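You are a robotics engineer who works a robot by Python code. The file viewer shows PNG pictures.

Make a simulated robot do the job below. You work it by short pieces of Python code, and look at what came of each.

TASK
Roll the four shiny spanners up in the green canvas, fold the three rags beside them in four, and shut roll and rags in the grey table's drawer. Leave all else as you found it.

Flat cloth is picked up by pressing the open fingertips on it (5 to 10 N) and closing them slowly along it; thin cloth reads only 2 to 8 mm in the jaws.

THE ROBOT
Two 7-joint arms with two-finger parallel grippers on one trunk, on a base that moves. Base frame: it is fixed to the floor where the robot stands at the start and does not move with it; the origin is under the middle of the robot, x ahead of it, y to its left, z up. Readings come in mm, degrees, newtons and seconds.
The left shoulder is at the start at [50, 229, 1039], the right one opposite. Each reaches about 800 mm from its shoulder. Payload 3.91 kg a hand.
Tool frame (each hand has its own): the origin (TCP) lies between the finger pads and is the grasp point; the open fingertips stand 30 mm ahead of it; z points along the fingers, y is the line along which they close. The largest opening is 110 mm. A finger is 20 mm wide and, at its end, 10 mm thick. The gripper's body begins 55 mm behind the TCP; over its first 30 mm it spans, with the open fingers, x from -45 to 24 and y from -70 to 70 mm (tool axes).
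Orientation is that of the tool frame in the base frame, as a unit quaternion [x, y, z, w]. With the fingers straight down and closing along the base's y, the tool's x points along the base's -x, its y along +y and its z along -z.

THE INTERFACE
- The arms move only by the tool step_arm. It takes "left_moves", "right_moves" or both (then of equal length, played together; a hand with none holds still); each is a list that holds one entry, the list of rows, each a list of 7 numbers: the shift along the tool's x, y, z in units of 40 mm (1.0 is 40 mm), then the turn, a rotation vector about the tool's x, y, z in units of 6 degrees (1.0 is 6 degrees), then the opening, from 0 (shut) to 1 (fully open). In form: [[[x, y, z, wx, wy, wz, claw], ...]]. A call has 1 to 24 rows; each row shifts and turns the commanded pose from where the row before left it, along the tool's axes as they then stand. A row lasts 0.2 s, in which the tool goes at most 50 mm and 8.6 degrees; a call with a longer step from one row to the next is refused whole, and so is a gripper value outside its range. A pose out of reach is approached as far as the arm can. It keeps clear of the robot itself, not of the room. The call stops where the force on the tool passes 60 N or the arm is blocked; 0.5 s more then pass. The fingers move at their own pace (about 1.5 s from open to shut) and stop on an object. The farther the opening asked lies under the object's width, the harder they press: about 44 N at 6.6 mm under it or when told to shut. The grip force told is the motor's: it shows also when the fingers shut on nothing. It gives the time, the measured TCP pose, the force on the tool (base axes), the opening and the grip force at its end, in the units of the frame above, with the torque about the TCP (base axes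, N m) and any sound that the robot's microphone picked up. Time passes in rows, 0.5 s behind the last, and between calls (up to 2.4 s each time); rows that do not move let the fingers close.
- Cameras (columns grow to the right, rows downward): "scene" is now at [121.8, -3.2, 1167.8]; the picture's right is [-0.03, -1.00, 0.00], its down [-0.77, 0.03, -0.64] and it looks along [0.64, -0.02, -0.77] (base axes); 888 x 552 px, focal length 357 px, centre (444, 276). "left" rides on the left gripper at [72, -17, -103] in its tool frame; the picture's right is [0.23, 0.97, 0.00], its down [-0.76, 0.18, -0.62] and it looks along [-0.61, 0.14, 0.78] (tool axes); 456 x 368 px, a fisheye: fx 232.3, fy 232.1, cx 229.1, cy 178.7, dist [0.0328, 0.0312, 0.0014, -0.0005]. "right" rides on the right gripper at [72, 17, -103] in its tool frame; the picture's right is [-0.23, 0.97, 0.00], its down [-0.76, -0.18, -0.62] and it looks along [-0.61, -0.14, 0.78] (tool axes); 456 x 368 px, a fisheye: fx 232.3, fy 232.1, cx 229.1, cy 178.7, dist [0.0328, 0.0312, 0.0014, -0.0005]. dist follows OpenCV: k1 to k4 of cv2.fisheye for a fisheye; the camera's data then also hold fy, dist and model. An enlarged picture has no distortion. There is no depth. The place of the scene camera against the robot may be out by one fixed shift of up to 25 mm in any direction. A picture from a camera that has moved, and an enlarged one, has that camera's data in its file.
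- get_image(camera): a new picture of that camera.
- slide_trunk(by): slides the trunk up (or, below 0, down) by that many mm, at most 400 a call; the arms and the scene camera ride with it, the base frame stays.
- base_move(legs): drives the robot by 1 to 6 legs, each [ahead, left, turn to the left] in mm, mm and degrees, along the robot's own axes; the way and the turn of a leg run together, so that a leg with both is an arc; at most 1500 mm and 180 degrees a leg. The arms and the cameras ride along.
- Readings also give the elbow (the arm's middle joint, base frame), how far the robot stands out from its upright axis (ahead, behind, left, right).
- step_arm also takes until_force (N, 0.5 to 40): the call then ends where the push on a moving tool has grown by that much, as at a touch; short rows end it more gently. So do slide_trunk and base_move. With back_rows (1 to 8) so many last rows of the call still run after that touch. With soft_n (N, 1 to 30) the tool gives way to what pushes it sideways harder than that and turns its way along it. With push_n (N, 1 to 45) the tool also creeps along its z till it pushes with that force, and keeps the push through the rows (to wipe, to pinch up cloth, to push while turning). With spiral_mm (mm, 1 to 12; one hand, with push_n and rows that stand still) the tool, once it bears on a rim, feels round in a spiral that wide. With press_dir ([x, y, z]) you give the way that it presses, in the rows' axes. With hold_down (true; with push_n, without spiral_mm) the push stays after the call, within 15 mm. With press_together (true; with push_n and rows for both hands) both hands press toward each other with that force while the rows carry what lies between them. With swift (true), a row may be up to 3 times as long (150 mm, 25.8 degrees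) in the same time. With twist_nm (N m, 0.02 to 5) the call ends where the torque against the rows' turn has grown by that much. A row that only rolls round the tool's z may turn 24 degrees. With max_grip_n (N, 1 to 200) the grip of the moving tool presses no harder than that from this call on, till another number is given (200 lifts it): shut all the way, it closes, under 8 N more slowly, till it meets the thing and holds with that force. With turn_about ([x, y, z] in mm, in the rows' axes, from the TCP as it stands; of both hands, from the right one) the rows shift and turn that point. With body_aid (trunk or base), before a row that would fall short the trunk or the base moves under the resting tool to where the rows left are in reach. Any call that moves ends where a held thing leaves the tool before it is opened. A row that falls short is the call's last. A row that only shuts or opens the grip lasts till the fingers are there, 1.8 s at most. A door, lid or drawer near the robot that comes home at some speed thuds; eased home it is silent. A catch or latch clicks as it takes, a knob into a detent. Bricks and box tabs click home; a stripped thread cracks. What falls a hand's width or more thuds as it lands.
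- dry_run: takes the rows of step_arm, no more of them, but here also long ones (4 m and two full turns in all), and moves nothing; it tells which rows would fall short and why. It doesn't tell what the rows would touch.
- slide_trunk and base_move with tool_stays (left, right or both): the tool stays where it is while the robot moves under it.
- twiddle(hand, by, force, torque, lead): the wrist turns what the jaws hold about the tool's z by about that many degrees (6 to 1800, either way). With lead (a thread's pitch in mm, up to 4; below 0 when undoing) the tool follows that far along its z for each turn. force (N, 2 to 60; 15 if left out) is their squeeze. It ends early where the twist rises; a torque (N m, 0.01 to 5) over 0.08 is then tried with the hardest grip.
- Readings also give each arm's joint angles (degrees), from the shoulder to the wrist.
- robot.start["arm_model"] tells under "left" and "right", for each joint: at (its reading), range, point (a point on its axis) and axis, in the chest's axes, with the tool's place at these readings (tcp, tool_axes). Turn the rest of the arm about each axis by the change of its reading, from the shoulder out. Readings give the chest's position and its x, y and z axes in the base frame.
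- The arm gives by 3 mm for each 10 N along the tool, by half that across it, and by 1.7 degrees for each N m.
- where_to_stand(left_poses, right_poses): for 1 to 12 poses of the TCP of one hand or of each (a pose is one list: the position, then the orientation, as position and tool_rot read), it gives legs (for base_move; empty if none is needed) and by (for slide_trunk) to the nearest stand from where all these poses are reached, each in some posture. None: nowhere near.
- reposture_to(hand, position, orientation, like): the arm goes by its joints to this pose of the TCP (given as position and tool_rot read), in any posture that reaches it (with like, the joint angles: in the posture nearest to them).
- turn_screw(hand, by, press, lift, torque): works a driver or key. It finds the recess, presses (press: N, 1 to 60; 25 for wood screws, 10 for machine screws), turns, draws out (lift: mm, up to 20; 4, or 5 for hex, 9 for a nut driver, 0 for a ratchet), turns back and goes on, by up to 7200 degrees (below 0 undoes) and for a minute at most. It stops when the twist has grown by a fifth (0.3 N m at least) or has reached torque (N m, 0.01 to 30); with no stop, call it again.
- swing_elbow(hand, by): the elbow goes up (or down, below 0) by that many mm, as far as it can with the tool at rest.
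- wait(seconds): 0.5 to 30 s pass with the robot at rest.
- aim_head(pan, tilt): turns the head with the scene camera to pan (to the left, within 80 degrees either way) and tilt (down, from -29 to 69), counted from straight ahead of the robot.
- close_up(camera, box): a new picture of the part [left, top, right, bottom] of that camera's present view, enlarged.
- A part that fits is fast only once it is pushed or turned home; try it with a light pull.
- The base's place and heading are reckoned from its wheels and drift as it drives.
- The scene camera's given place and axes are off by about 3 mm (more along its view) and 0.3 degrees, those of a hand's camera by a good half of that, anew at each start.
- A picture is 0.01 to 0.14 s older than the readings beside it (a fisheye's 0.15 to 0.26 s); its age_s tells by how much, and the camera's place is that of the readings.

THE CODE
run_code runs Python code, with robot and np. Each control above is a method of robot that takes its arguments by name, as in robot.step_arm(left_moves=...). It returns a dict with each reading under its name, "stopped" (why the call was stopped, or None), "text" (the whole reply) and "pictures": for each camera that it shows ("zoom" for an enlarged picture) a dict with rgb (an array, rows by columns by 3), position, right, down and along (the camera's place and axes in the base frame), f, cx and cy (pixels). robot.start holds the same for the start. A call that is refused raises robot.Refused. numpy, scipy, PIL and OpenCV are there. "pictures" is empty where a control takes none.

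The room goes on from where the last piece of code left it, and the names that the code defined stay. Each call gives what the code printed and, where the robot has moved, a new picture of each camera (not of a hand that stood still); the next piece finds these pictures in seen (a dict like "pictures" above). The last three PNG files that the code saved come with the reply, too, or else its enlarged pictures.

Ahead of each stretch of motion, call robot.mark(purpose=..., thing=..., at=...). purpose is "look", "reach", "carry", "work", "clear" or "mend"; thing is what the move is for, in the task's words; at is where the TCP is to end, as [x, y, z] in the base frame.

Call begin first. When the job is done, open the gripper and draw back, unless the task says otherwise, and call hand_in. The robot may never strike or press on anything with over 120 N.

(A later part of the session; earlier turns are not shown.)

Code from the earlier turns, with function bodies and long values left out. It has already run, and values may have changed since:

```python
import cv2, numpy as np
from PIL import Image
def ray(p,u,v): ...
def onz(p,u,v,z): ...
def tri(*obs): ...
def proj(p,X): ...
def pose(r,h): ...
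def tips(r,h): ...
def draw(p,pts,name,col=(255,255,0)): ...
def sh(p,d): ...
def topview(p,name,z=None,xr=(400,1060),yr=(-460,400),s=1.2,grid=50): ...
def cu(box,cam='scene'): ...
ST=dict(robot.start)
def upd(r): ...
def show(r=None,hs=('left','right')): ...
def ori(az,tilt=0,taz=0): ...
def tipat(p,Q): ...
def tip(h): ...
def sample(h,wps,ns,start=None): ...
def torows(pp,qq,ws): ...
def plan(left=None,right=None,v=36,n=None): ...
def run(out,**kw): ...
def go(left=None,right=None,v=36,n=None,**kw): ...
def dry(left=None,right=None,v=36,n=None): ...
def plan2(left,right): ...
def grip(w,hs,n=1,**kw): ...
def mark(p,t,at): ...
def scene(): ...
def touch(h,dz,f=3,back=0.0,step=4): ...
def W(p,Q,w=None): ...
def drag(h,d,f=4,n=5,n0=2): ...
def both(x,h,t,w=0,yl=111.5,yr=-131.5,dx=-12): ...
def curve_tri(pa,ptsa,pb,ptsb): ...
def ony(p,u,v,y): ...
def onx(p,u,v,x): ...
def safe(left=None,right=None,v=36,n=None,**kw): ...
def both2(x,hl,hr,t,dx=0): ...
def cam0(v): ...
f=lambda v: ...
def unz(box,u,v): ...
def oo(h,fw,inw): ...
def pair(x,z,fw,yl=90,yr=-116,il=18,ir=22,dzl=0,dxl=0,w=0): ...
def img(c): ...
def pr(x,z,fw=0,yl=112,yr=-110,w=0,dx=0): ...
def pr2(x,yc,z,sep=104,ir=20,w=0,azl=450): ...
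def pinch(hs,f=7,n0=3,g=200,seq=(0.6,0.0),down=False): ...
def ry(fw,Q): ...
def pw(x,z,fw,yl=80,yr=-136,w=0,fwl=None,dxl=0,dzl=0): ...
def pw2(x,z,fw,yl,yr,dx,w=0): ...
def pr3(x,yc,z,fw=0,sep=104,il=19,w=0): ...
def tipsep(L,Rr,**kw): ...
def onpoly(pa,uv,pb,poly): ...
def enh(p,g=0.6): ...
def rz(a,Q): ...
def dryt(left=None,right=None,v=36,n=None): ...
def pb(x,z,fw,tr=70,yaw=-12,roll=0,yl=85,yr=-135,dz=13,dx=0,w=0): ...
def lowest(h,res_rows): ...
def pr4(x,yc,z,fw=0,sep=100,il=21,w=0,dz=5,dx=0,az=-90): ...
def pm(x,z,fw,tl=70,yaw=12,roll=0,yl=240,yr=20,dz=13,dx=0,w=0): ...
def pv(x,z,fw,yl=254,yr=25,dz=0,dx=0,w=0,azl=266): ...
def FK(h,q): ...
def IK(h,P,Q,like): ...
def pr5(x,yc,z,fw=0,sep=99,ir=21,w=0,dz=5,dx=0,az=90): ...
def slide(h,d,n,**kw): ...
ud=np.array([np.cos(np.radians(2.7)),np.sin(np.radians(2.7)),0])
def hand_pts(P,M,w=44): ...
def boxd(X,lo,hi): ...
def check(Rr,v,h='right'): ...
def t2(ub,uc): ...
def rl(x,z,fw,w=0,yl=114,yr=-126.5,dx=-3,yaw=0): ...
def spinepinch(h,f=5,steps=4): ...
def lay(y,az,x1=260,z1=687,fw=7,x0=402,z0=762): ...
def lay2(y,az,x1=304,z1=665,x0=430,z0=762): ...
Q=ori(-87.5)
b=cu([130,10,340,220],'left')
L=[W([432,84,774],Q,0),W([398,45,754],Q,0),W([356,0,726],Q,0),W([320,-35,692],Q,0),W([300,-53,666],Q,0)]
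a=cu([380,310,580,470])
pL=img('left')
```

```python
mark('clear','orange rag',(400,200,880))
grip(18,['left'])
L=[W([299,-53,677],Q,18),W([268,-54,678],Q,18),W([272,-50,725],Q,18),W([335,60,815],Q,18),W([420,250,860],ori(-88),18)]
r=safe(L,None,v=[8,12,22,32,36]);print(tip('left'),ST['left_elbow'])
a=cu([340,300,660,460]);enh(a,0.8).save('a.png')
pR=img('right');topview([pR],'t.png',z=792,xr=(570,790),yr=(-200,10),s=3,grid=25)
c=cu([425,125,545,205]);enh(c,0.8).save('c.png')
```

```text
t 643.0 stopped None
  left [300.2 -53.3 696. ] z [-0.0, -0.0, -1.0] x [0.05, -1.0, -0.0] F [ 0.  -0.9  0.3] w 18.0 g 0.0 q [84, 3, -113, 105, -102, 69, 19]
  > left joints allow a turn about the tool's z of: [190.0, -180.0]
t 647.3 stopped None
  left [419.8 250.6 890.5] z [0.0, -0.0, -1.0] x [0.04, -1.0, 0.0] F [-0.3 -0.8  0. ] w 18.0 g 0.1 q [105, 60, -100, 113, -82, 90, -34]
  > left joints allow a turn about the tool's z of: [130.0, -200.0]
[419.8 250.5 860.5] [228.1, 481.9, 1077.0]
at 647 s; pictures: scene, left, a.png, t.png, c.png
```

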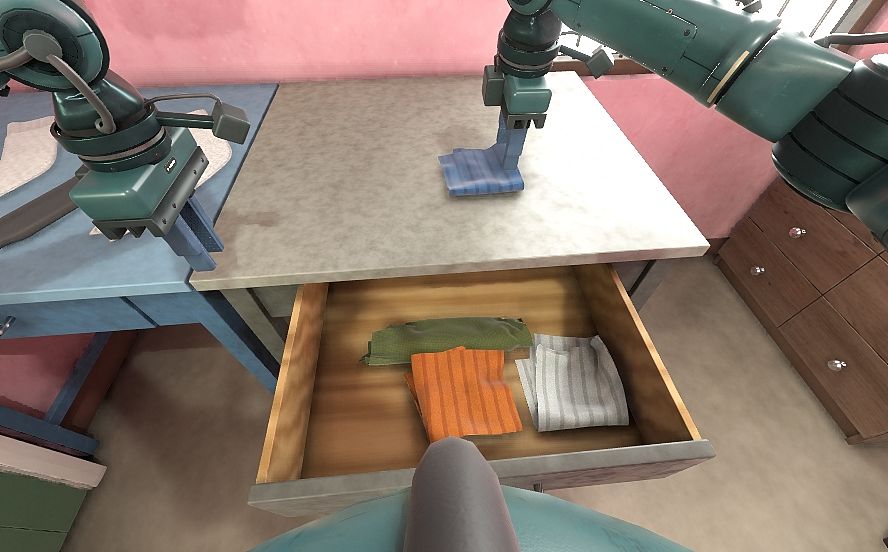

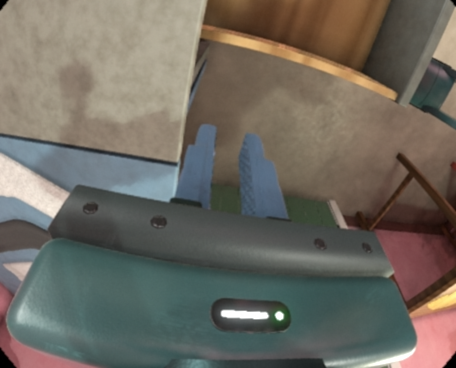

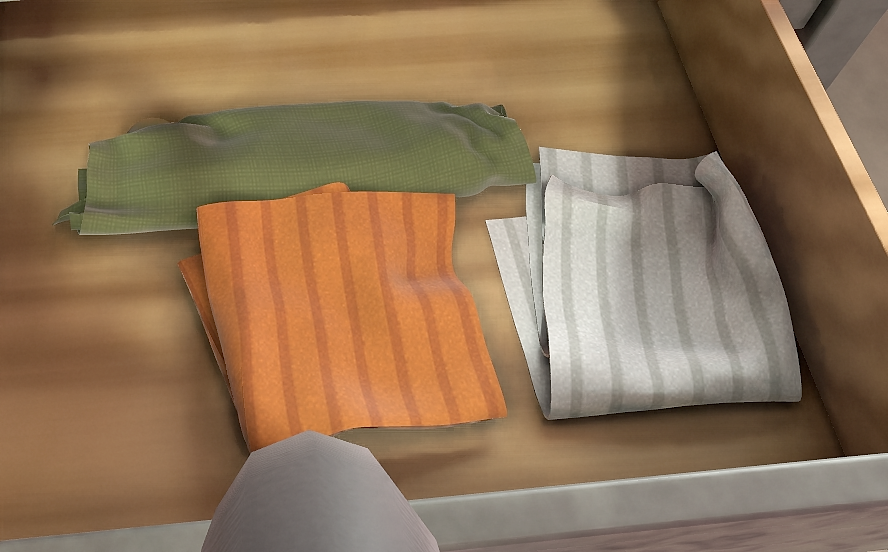

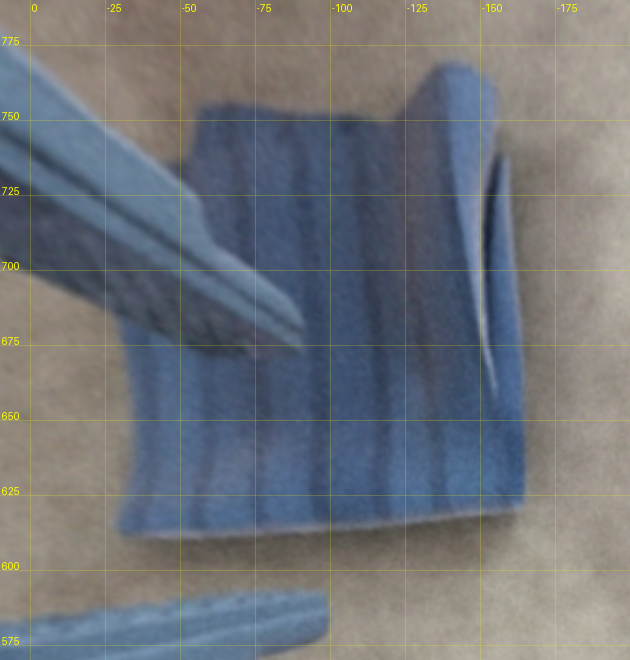

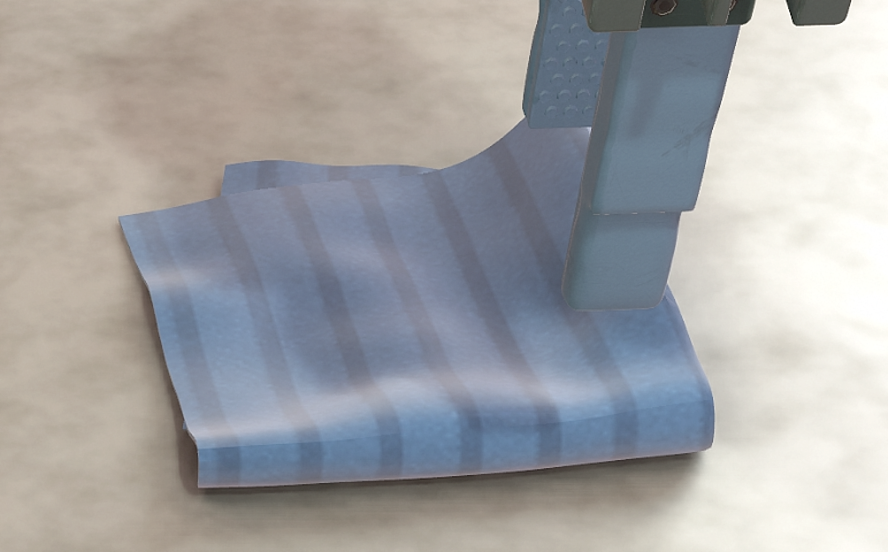

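```python
mark('reach','blue rag',(629,-91,818))
go(None,[W([628,-98,825],ry(8,ori(-87.5)),46),W([634,-91,796],ry(8,ori(-87)),46)],v=20)
mark('work','blue rag',(644,-91,818))
touch('right',20,f=2.5,step=4);print(tip('right'))
spinepinch('right',f=4,steps=5)
a=cu([420,120,560,220]);Image.fromarray(a['rgb']).save('a.png')
b=cu([130,20,340,230],'right');Image.fromarray(b['rgb']).resize((684,684),Image.BICUBIC).save('b.png')
```

```text
t 649.2 stopped None
  right [629.8 -90.6 826.4] z [0.14, 0.01, -0.99] x [0.05, -1.0, 0.0] F [-0.1  0.  -0.1] w 46.8 g 0.1 q [84, 8, -79, 47, 74, -86, -56]
  > right joints allow a turn about the tool's z of: [230.0, -110.0]
t 650.5 stopped stopped in row 4 (right hand): the force on the tool changed by as much as was asked; the commanded pose now lies on the row's line, as far along as the tool got
  right [629.9 -90.8 818.8] z [0.14, 0.01, -0.99] x [0.05, -1.0, 0.0] F [-0.2 -0.5  0.4] w 46.8 g 0.2 q [83, 8, -80, 47, 74, -86, -56]
  > right joints allow a turn about the tool's z of: [230.0, -110.0]
  > stopped in row 4 (right hand): the force on the tool changed by as much as was asked; the commanded pose now lies on the row's line, as far along as the tool got
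[634.  -90.6 789.1]
t 652.8 stopped None
  right [645.6 -90.3 818.3] z [0.14, 0.0, -0.99] x [0.05, -1.0, 0.01] F [-1.2  0.   3.6] w 7.8 g 39.5 q [84, 4, -79, 38, 74, -84, -61]
  > right joints allow a turn about the tool's z of: [230.0, -110.0]
at 653 s; pictures: scene, right, a.png, b.png
```

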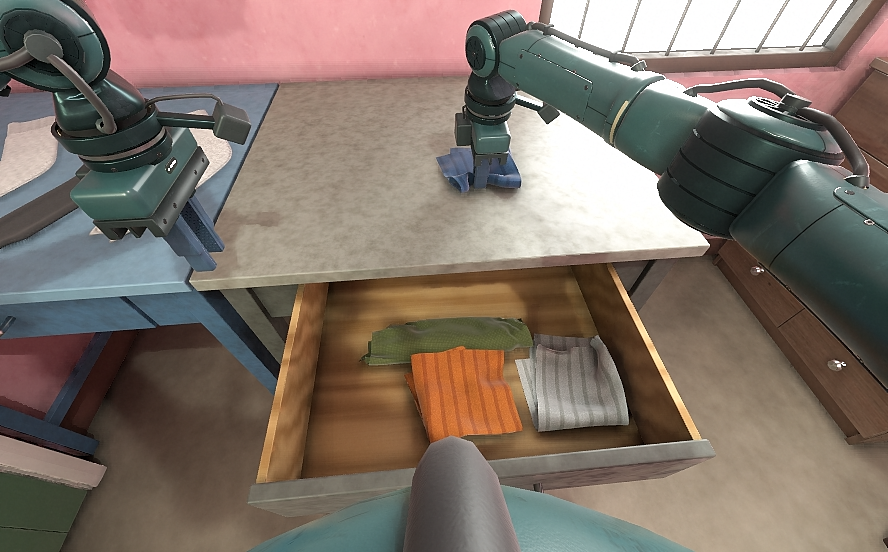

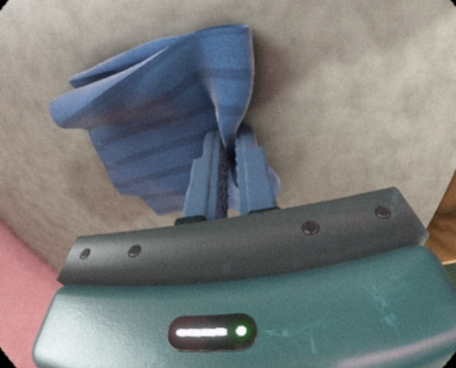

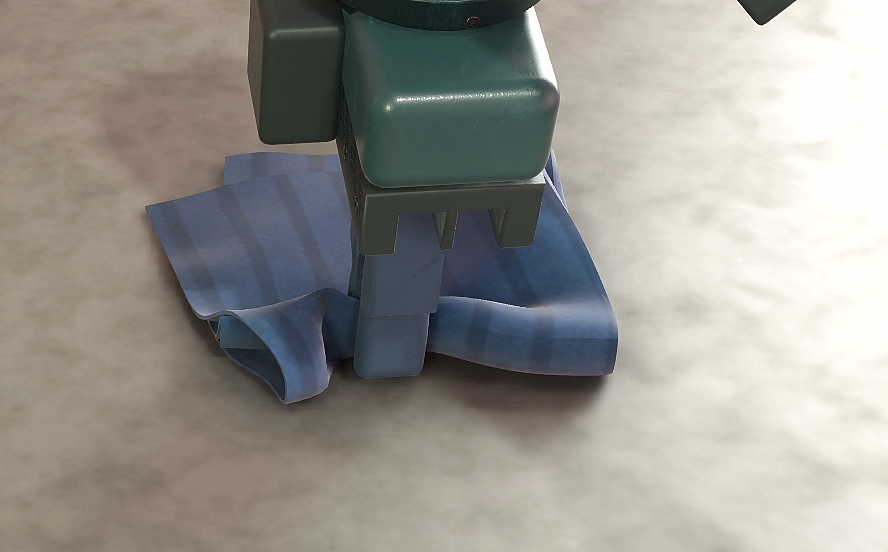

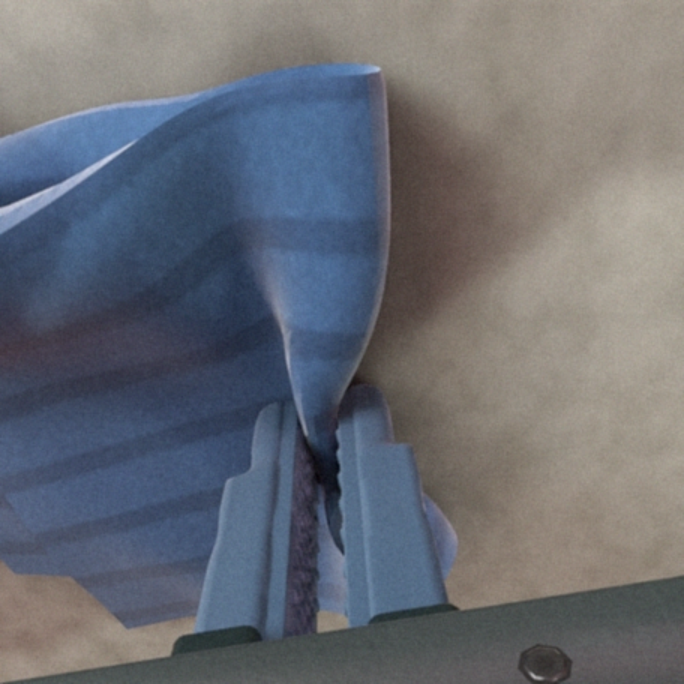

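```python
Rr=[W([615,-75,855],ry(6,ori(-87)),0),W([520,10,915],ry(3,ori(-87)),0),W([425,95,895],ori(-87.5),0),W([415,108,815],ori(-87.5),0)]
L=[W([405,285,865],ori(-86),18),W([375,345,875],ori(-82),18),W([355,380,880],ori(-80),18),W([352,385,880],ori(-80),18)]
mark('carry','blue rag',(296,108,696))
r=safe(L,Rr,v=[20,28,26,18]);print(tip('right'),ST['right_elbow'],ST['left_elbow'])
```

```text
t 657.1 stopped None
  left [351.9 385.7 910.3] z [0.0, -0.0, -1.0] x [0.17, -0.99, 0.0] F [-0.3 -0.8  0.3] w 18.0 g 0.2 q [108, 87, -96, 119, -83, 100, -46]
  right [415.7 108.6 843.2] z [-0.01, -0.0, -1.0] x [0.04, -1.0, 0.0] F [-0.3 -0.1 -0.3] w 3.1 g 44.0 q [86, -6, -86, 77, 85, -94, -11]
  > left joints allow a turn about the tool's z of: [120.0, -210.0]
  > right joints allow a turn about the tool's z of: [180.0, -160.0]
[415.5 108.6 813.2] [352.0, -184.0, 1014.9] [97.0, 536.0, 1045.9]
at 658 s; pictures: scene, right, left
```

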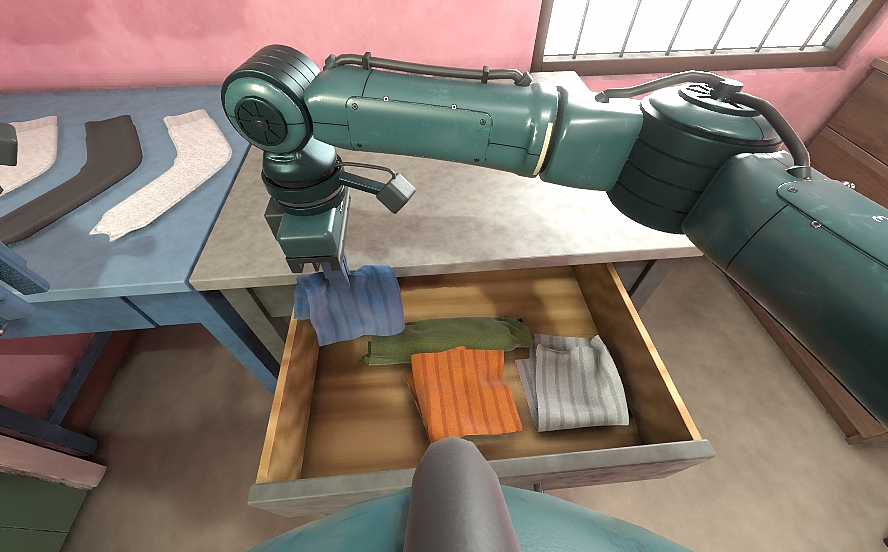

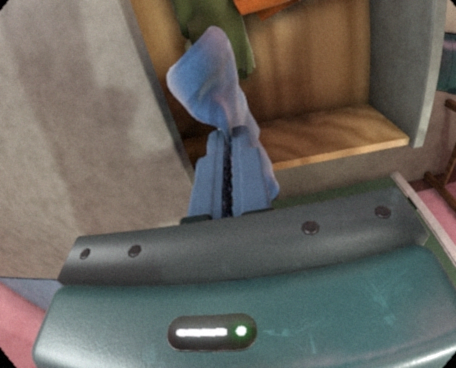

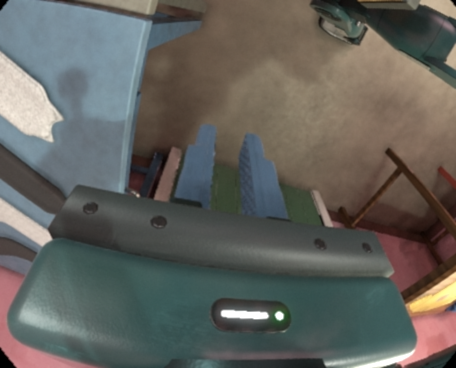

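```python
a=cu([240,220,460,390]);enh(a,0.7).save('a.png')
b=cu([130,0,340,210],'right');enh(b,0.7).resize((684,684),Image.BICUBIC).save('b.png')
c=cu([130,0,400,150],'left');enh(c,0.7).resize((684,684),Image.BICUBIC).save('c.png')
```

```text
at 662 s; pictures: a.png, b.png, c.png
```

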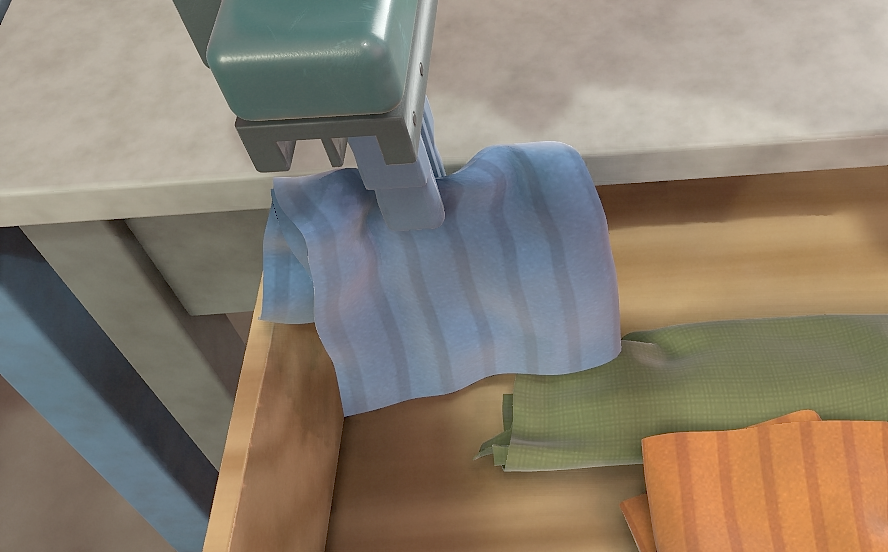

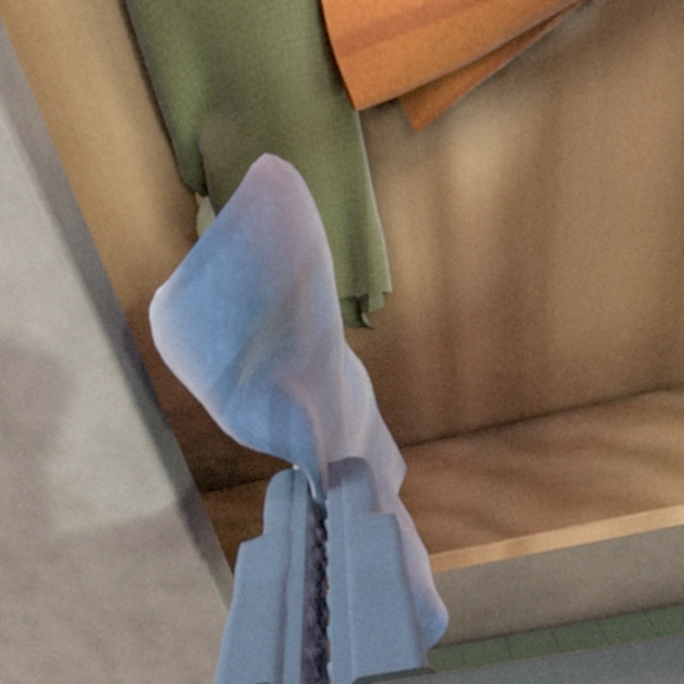

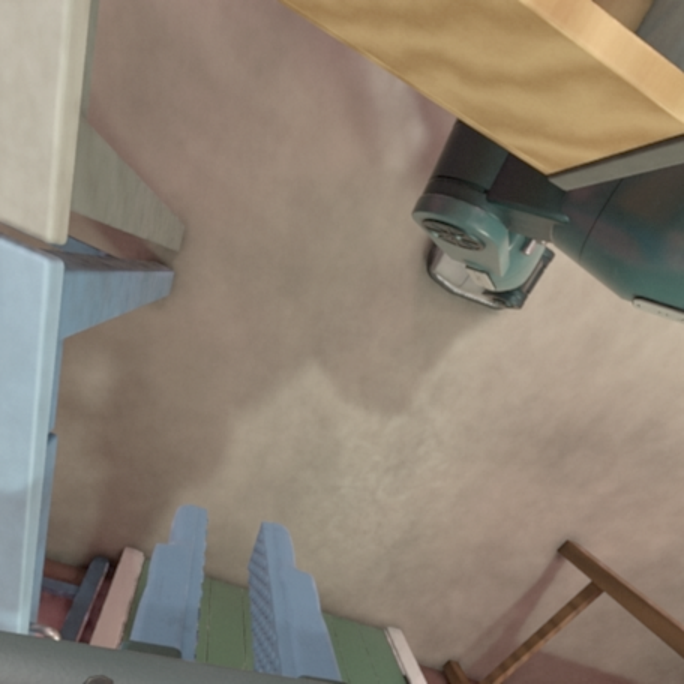

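```python
Q=ori(-87.5)
Rr=[W([436,104,782],Q,0),W([402,102,756],Q,0),W([356,101,726],Q,0),W([318,100,692],Q,0),W([294,99,665],Q,0)]
r=safe(None,Rr,v=[12,14,18,16,12]);print(tip('right'),ST['right_elbow'])
a=cu([280,310,480,470]);enh(a,0.7).save('a.png')
pR=img('right');topview([pR],'t.png',z=655,xr=(200,450),yr=(-10,210),s=3,grid=25)
```

```text
t 669.0 stopped None
  right [294.9  99.2 695. ] z [-0.0, 0.0, -1.0] x [0.05, -1.0, -0.0] F [ 0.  -0.2 -0.1] w 3.1 g 43.9 q [71, -4, -101, 96, 70, -82, 9]
  > right joints allow a turn about the tool's z of: [190.0, -180.0]
[294.9  99.3 665. ] [336.0, -195.0, 931.8]
at 669 s; pictures: scene, right, a.png, t.png
```

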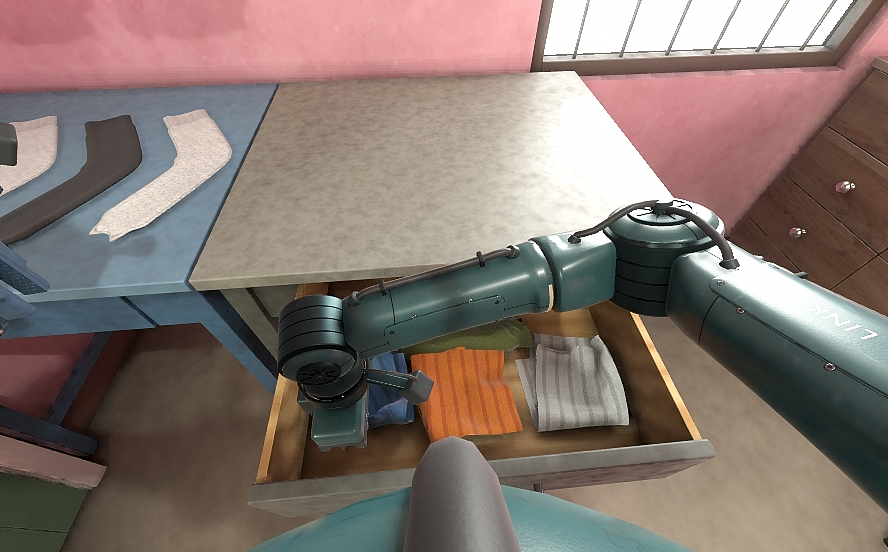

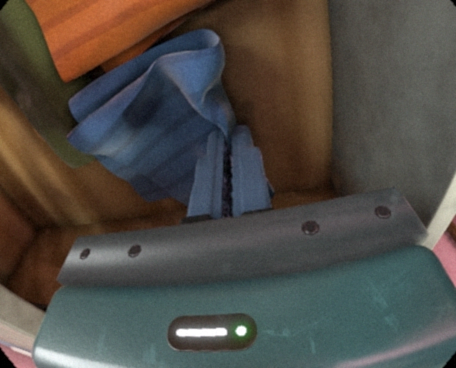

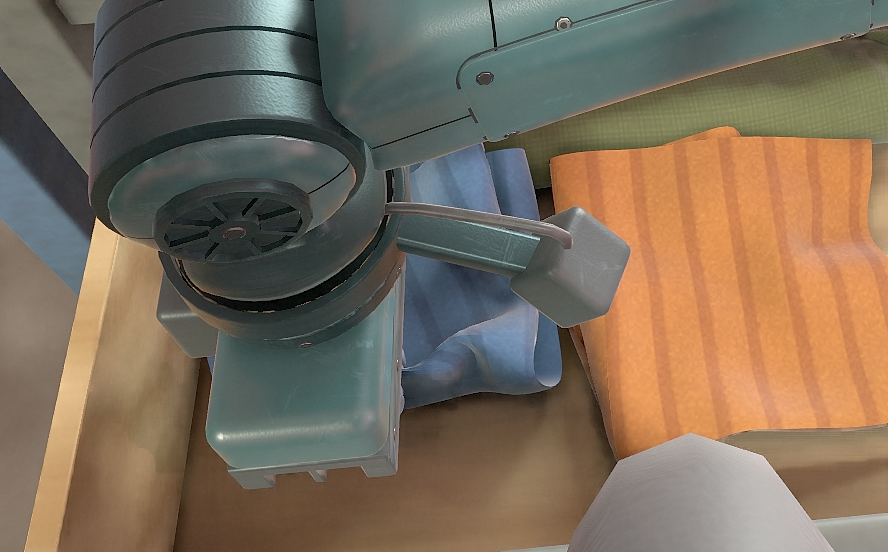

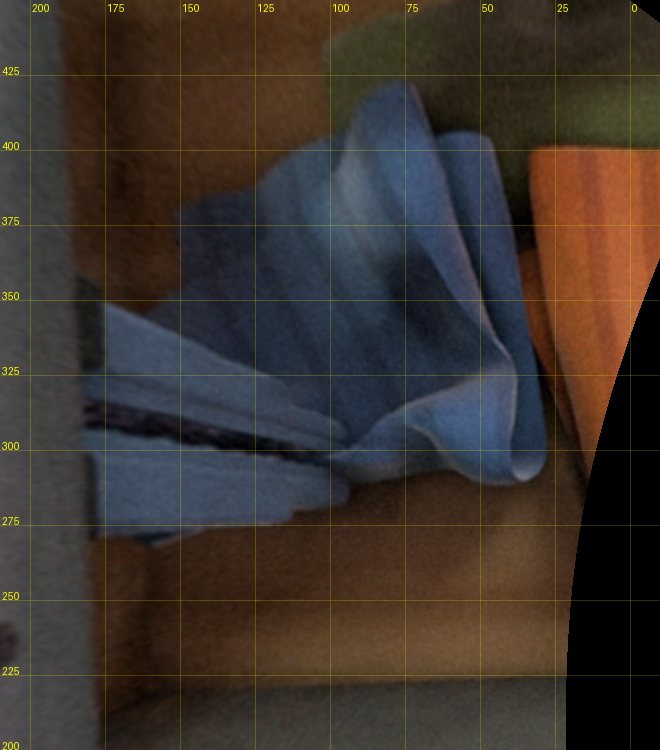

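```python
mark('clear','blue rag',(330,-20,840))
grip(18,['right'])
Rr=[W([294,97,676],Q,18),W([260,90,677],Q,18),W([266,84,725],Q,18),W([320,10,810],Q,18)]
r=safe(None,Rr,v=[8,12,22,30]);print(tip('right'),ST['right_elbow'])
a=cu([290,310,490,470]);enh(a,0.65).save('a.png')
pR=img('right');topview([pR],'t.png',z=655,xr=(200,470),yr=(-100,210),s=3,grid=25)
```

```text
t 669.8 stopped None
  right [294.9  98.4 695. ] z [-0.0, 0.0, -1.0] x [0.05, -1.0, -0.0] F [-0.1 -0.3 -0.1] w 18.0 g 0.1 q [71, -4, -101, 96, 70, -82, 9]
  > right joints allow a turn about the tool's z of: [190.0, -180.0]
t 672.9 stopped None
  right [319.8   9.8 840.6] z [0.0, -0.0, -1.0] x [0.04, -1.0, 0.0] F [-0.1  0.   0. ] w 18.0 g 0.0 q [84, 14, -86, 115, 86, -95, 7]
  > right joints allow a turn about the tool's z of: [170.0, -180.0]
[319.9   9.8 810.6] [349.0, -287.9, 1006.2]
at 673 s; pictures: scene, right, a.png, t.png
```

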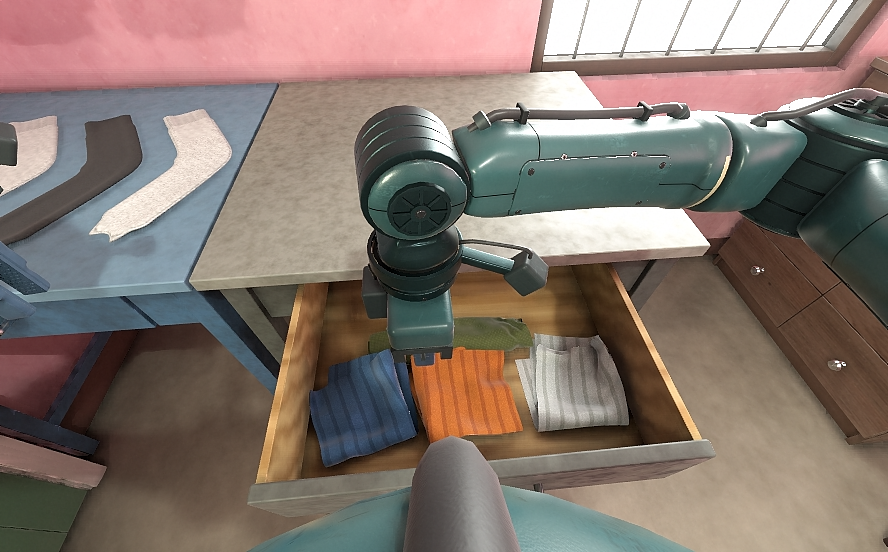

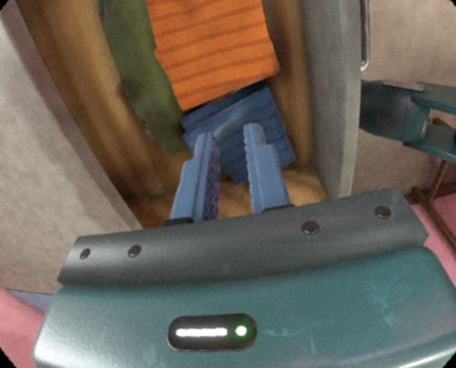

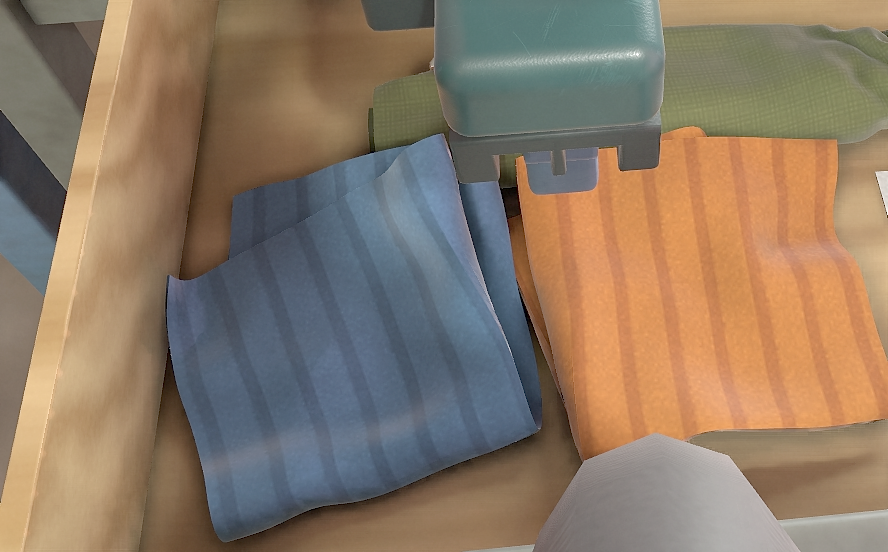

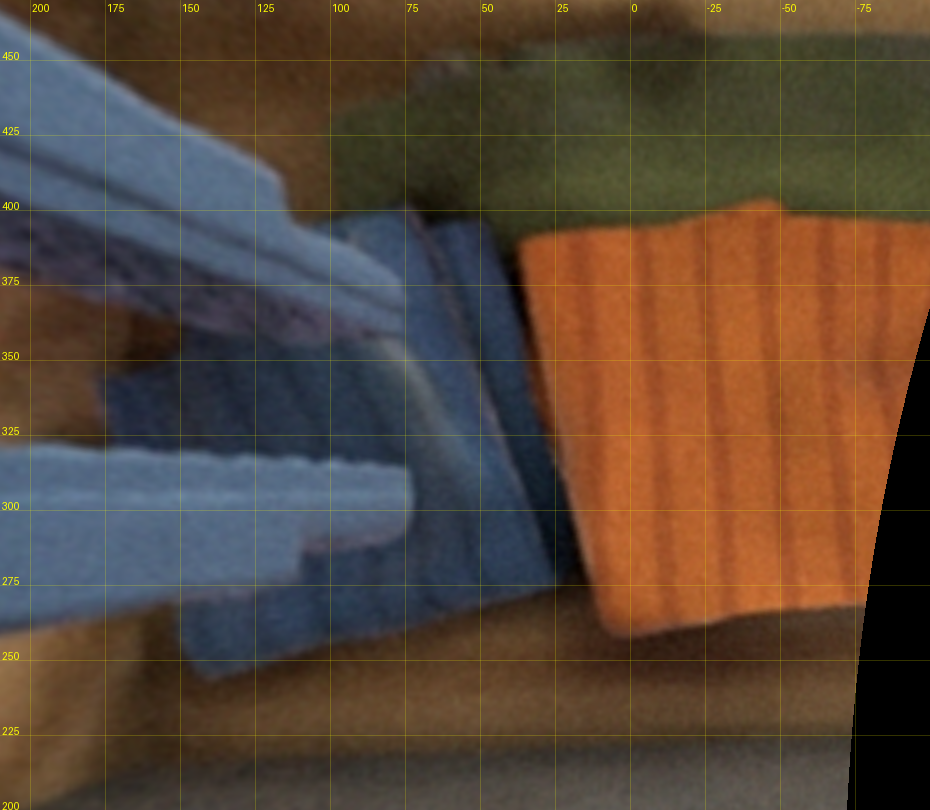

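```python
a=cu([290,300,650,480]);topview([a],'t.png',z=650,xr=(210,480),yr=(-290,200),s=2.4,grid=25)
c=cu([495,320,655,440]);enh(c,0.8).save('c.png')
```

```text
at 673 s; pictures: t.png, c.png
```

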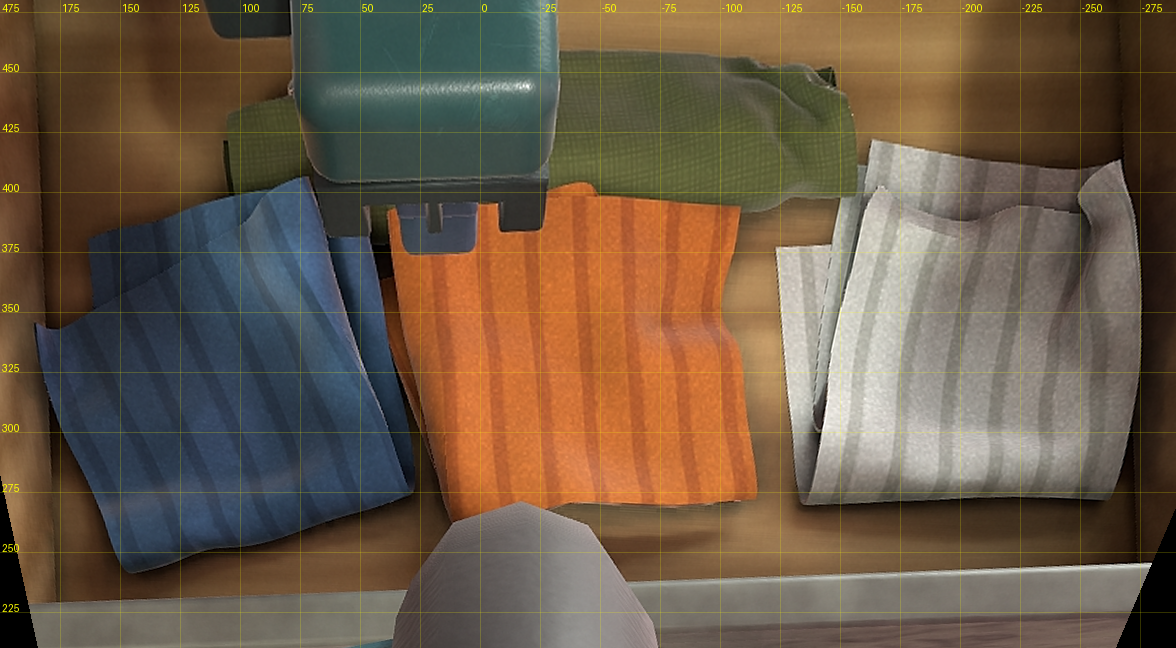

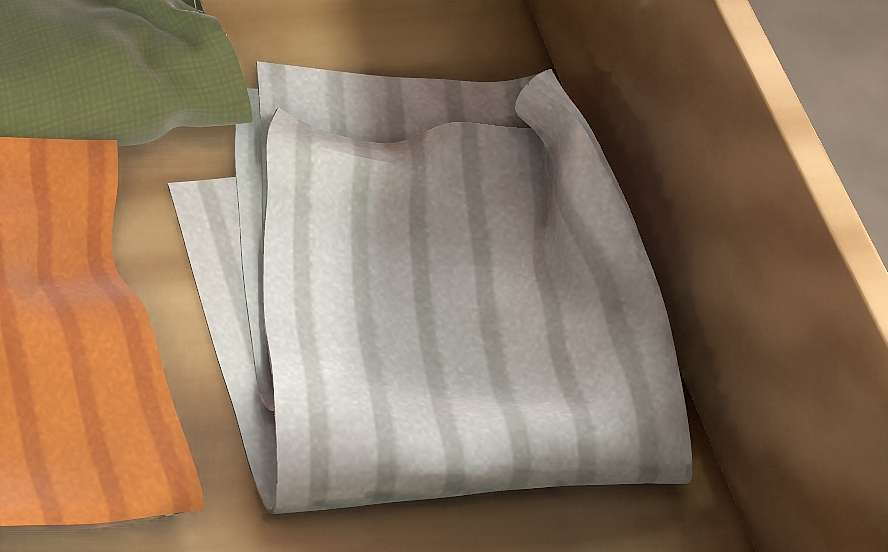

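```python
QS=ry(20,ori(-87.5))
Rr=[W([375,-120,775],ry(10,ori(-87.5)),0),W([405,-180,705],QS,0),W([419,-189,668],QS,0)]
mark('mend','white rag',(409,-189,679))
r=safe(None,Rr,v=[32,24,14]);print(tip('right'),ST['right_elbow'])
pR=img('right');topview([pR],'t.png',z=649,xr=(260,450),yr=(-290,-110),s=3.6,grid=25)
```

```text
t 675.9 stopped None
  right [ 409.  -188.6  695.4] z [0.34, 0.0, -0.94] x [0.04, -1.0, 0.01] F [-0.5 -0.1 -0.3] w 0.0 g 32.9 q [70, 50, -100, 119, 46, -70, -14]
  > right joints allow a turn about the tool's z of: [260.0, -180.0]
[ 419.2 -188.6  667.2] [242.1, -458.0, 959.1]
at 676 s; pictures: scene, right, t.png
```

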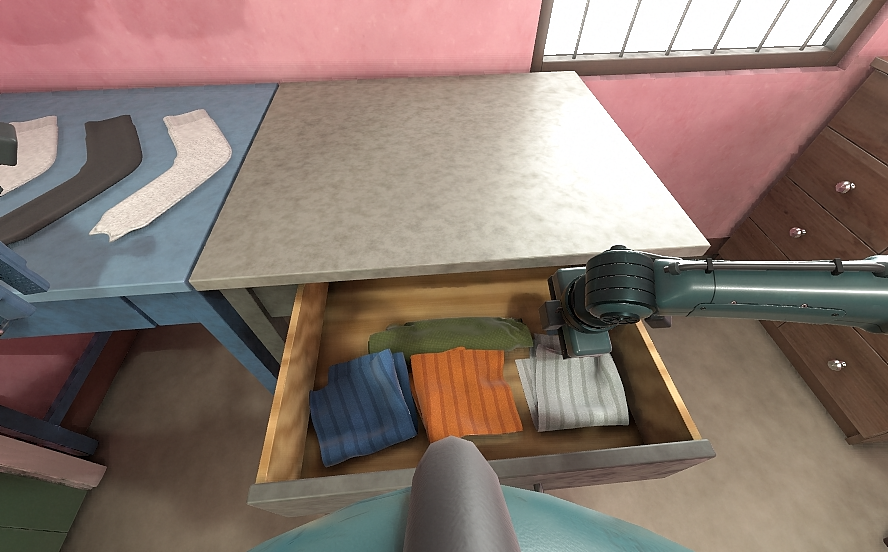

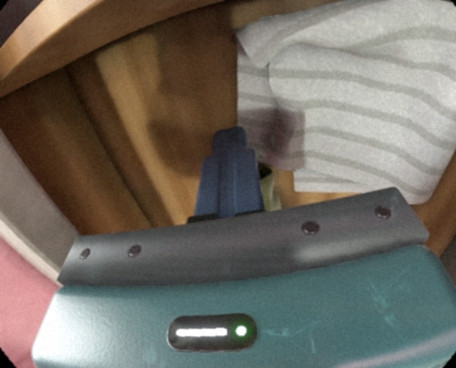

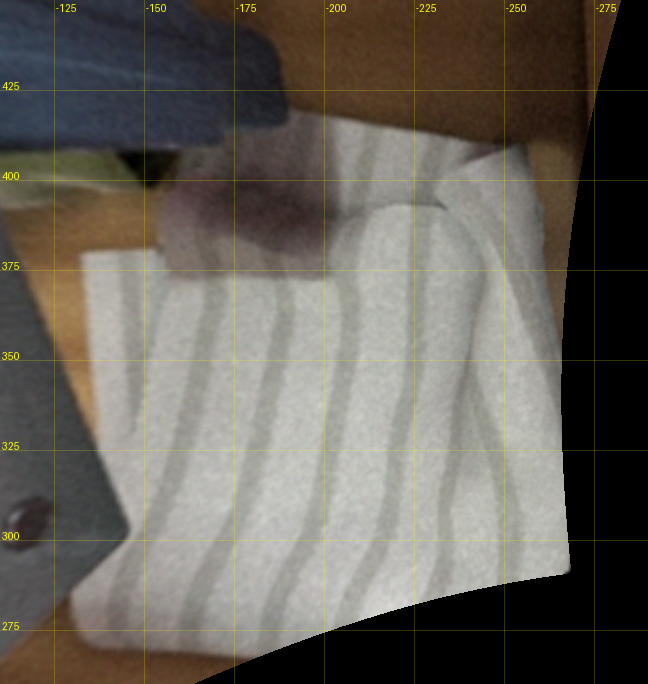

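```python
show()
s=scene();print(s['position'],s['along'])
Image.fromarray(s['rgb']).save('s.png')
r_=img('right');Image.fromarray(r_['rgb']).resize((912,736),Image.LANCZOS).save('r.png')
topview([s],'top.png',z=650,xr=(180,520),yr=(-320,220),s=2)
print(tip('right'))
```

```text
t 675.9 stopped None
  left [352.  385.5 910.2] z [0.0, -0.0, -1.0] x [0.17, -0.99, 0.0] F [-0.5 -0.4  0.2] w 18.0 g 0.0 q [108, 87, -96, 119, -83, 100, -46]
  right [ 409.  -188.6  695.4] z [0.34, 0.0, -0.94] x [0.04, -1.0, 0.01] F [-0.5 -0.1 -0.3] w 0.0 g 32.9 q [70, 50, -100, 119, 46, -70, -14]
  > right joints allow a turn about the tool's z of: [260.0, -180.0]
[ 130.8    0.  1159.4] [ 0.6 -0.  -0.8]
[ 419.2 -188.6  667.2]
at 676 s; pictures: s.png, r.png, top.png
```

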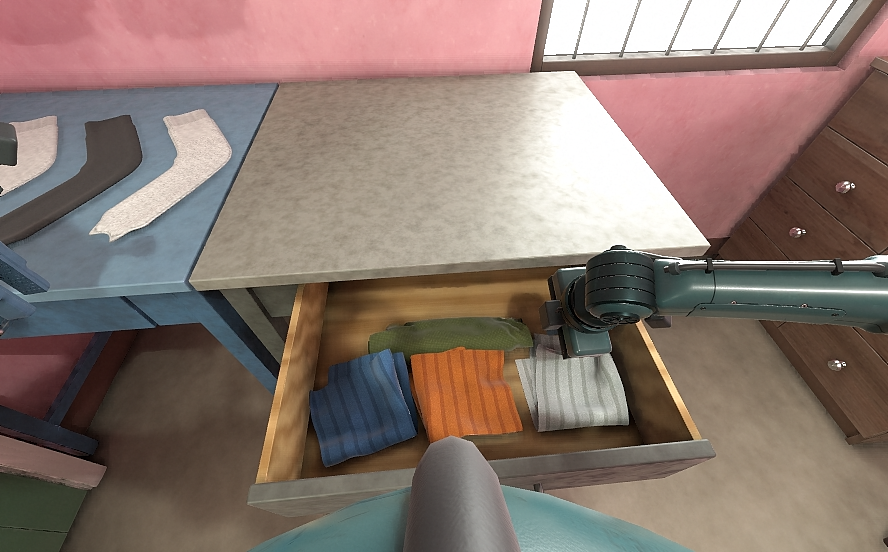

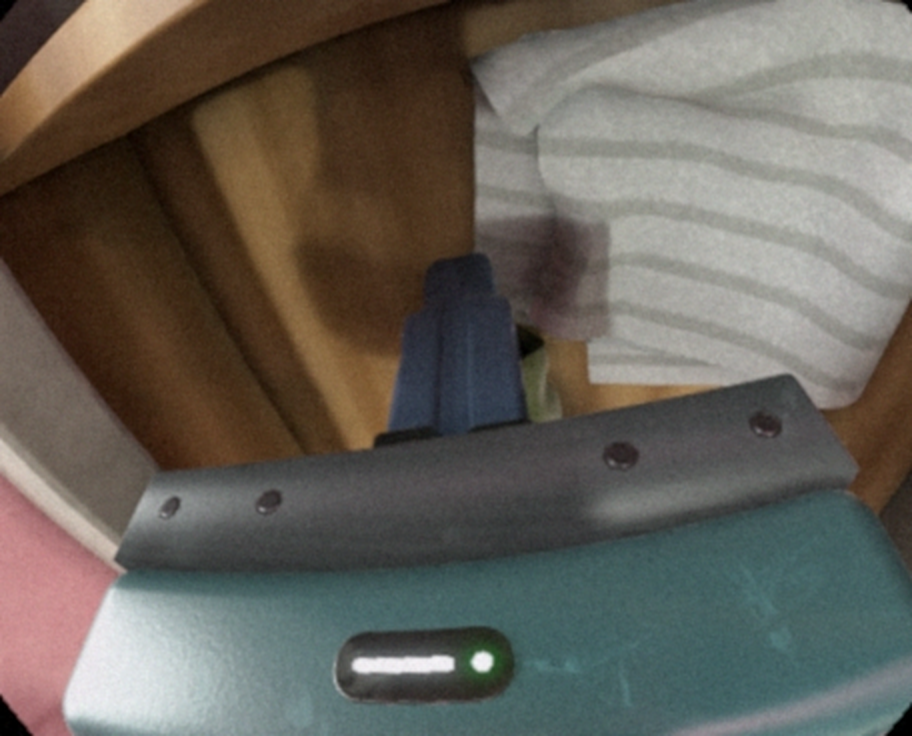

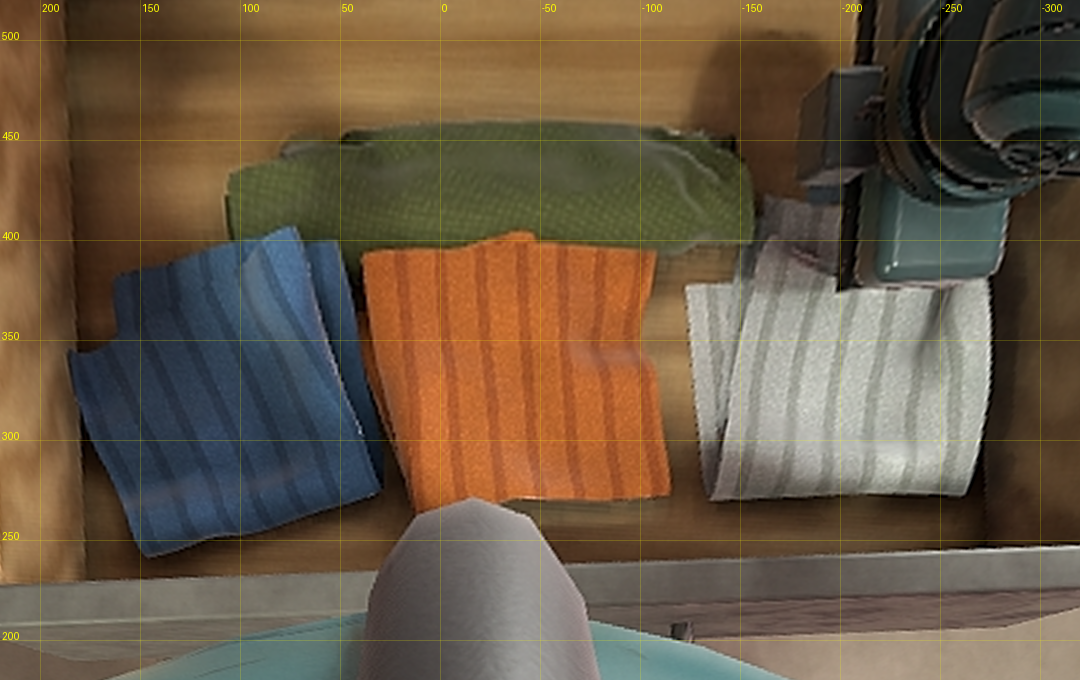

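```python
z=cu([490,310,670,450]);Image.fromarray(z['rgb']).save('z.png')
z2=cu([200,0,456,220],'right');Image.fromarray(z2['rgb']).save('z2.png')
topview([r_],'top.png',z=652,xr=(240,470),yr=(-310,-100),s=4,grid=25)
```

```text
at 676 s; pictures: z.png, z2.png, top.png
```

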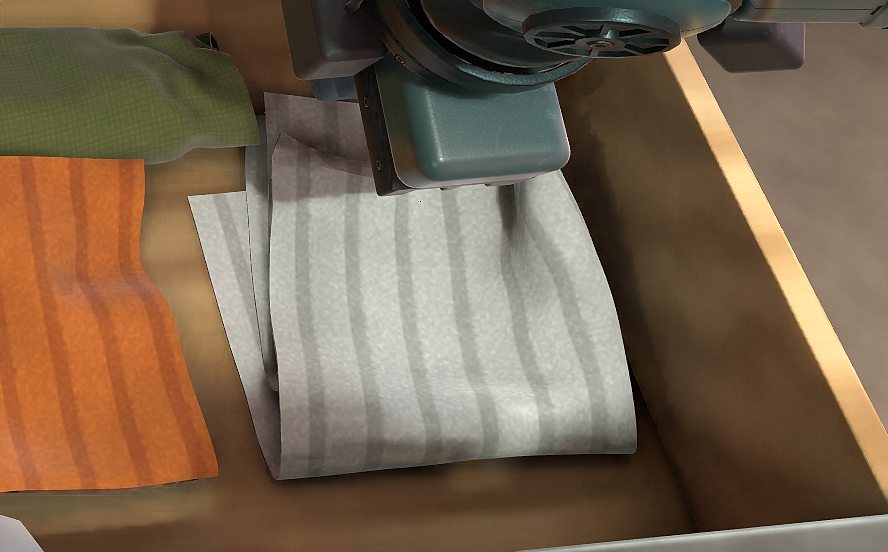

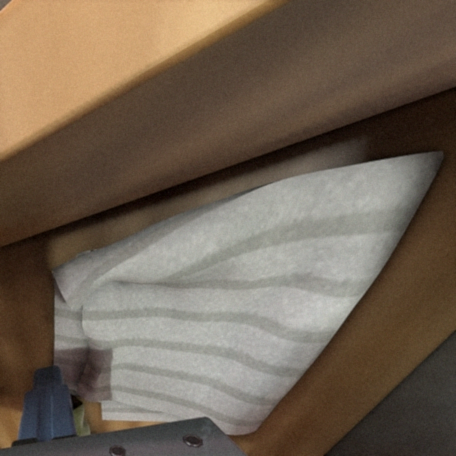

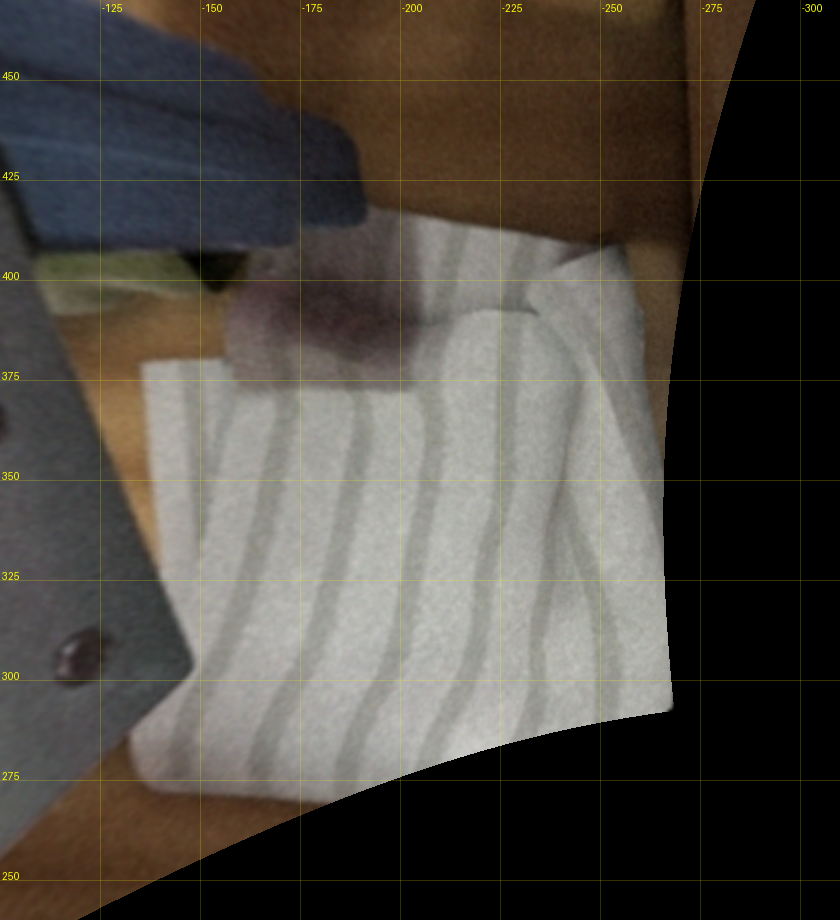

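```python
mark('work','white rag',[385,-190,675])
r=slide('right',[-2,0,-26],7,until_force=2.5)
print(tip('right'))
```

```text
t 677.9 stopped stopped in row 7 (right hand): the force on the tool changed by as much as was asked; the commanded pose now lies on the row's line, as far along as the tool got
  right [ 407.5 -188.2  676.1] z [0.34, 0.0, -0.94] x [0.04, -1.0, 0.01] F [-0.6  0.1  0.9] w 0.0 g 32.8 q [69, 49, -102, 117, 43, -68, -13]
  > right joints allow a turn about the tool's z of: [260.0, -190.0]
  > stopped in row 7 (right hand): the force on the tool changed by as much as was asked; the commanded pose now lies on the row's line, as far along as the tool got
[ 417.7 -188.2  647.9]
at 678 s; pictures: scene, right
```

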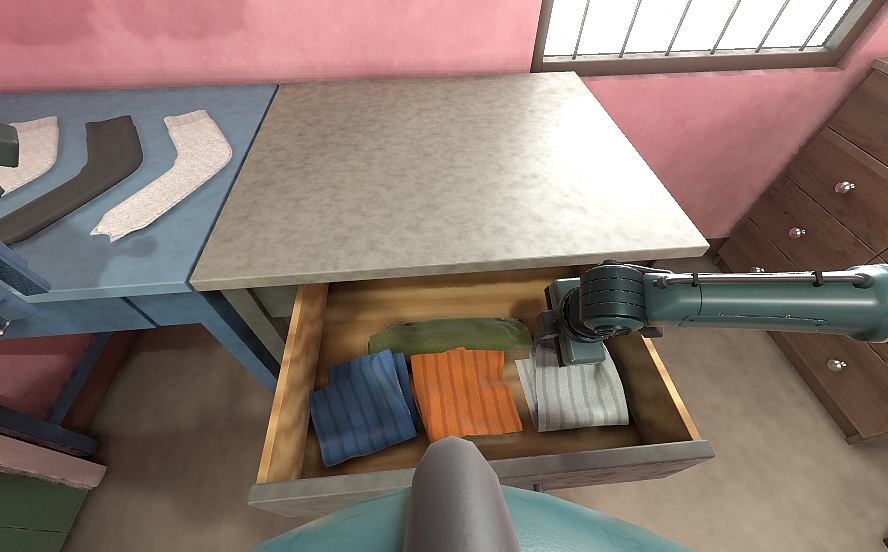

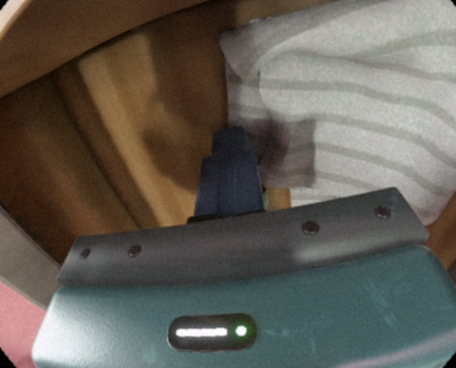

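```python
P,Q=pose(ST,'right')
pd=[float(a) for a in Q.inv().apply([0,0,-1.])]
r=slide('right',-20*ud+np.array([0,4,0]),6,push_n=2.5,press_dir=pd)
print(tip('right'))
z=cu([490,310,670,450]);Image.fromarray(z['rgb']).save('z.png')
r_=img('right')
topview([r_],'top.png',z=652,xr=(220,470),yr=(-310,-100),s=3.5,grid=25)
```

```text
t 679.4 stopped None
  right [ 387.5 -184.9  675.6] z [0.34, 0.0, -0.94] x [0.05, -1.0, 0.02] F [0.7 0.  2.6] w 0.0 g 33.2 q [67, 50, -102, 121, 41, -70, -10]
  > right joints allow a turn about the tool's z of: [250.0, -190.0]
[ 397.7 -184.9  647.4]
at 679 s; pictures: scene, right, z.png, top.png
```

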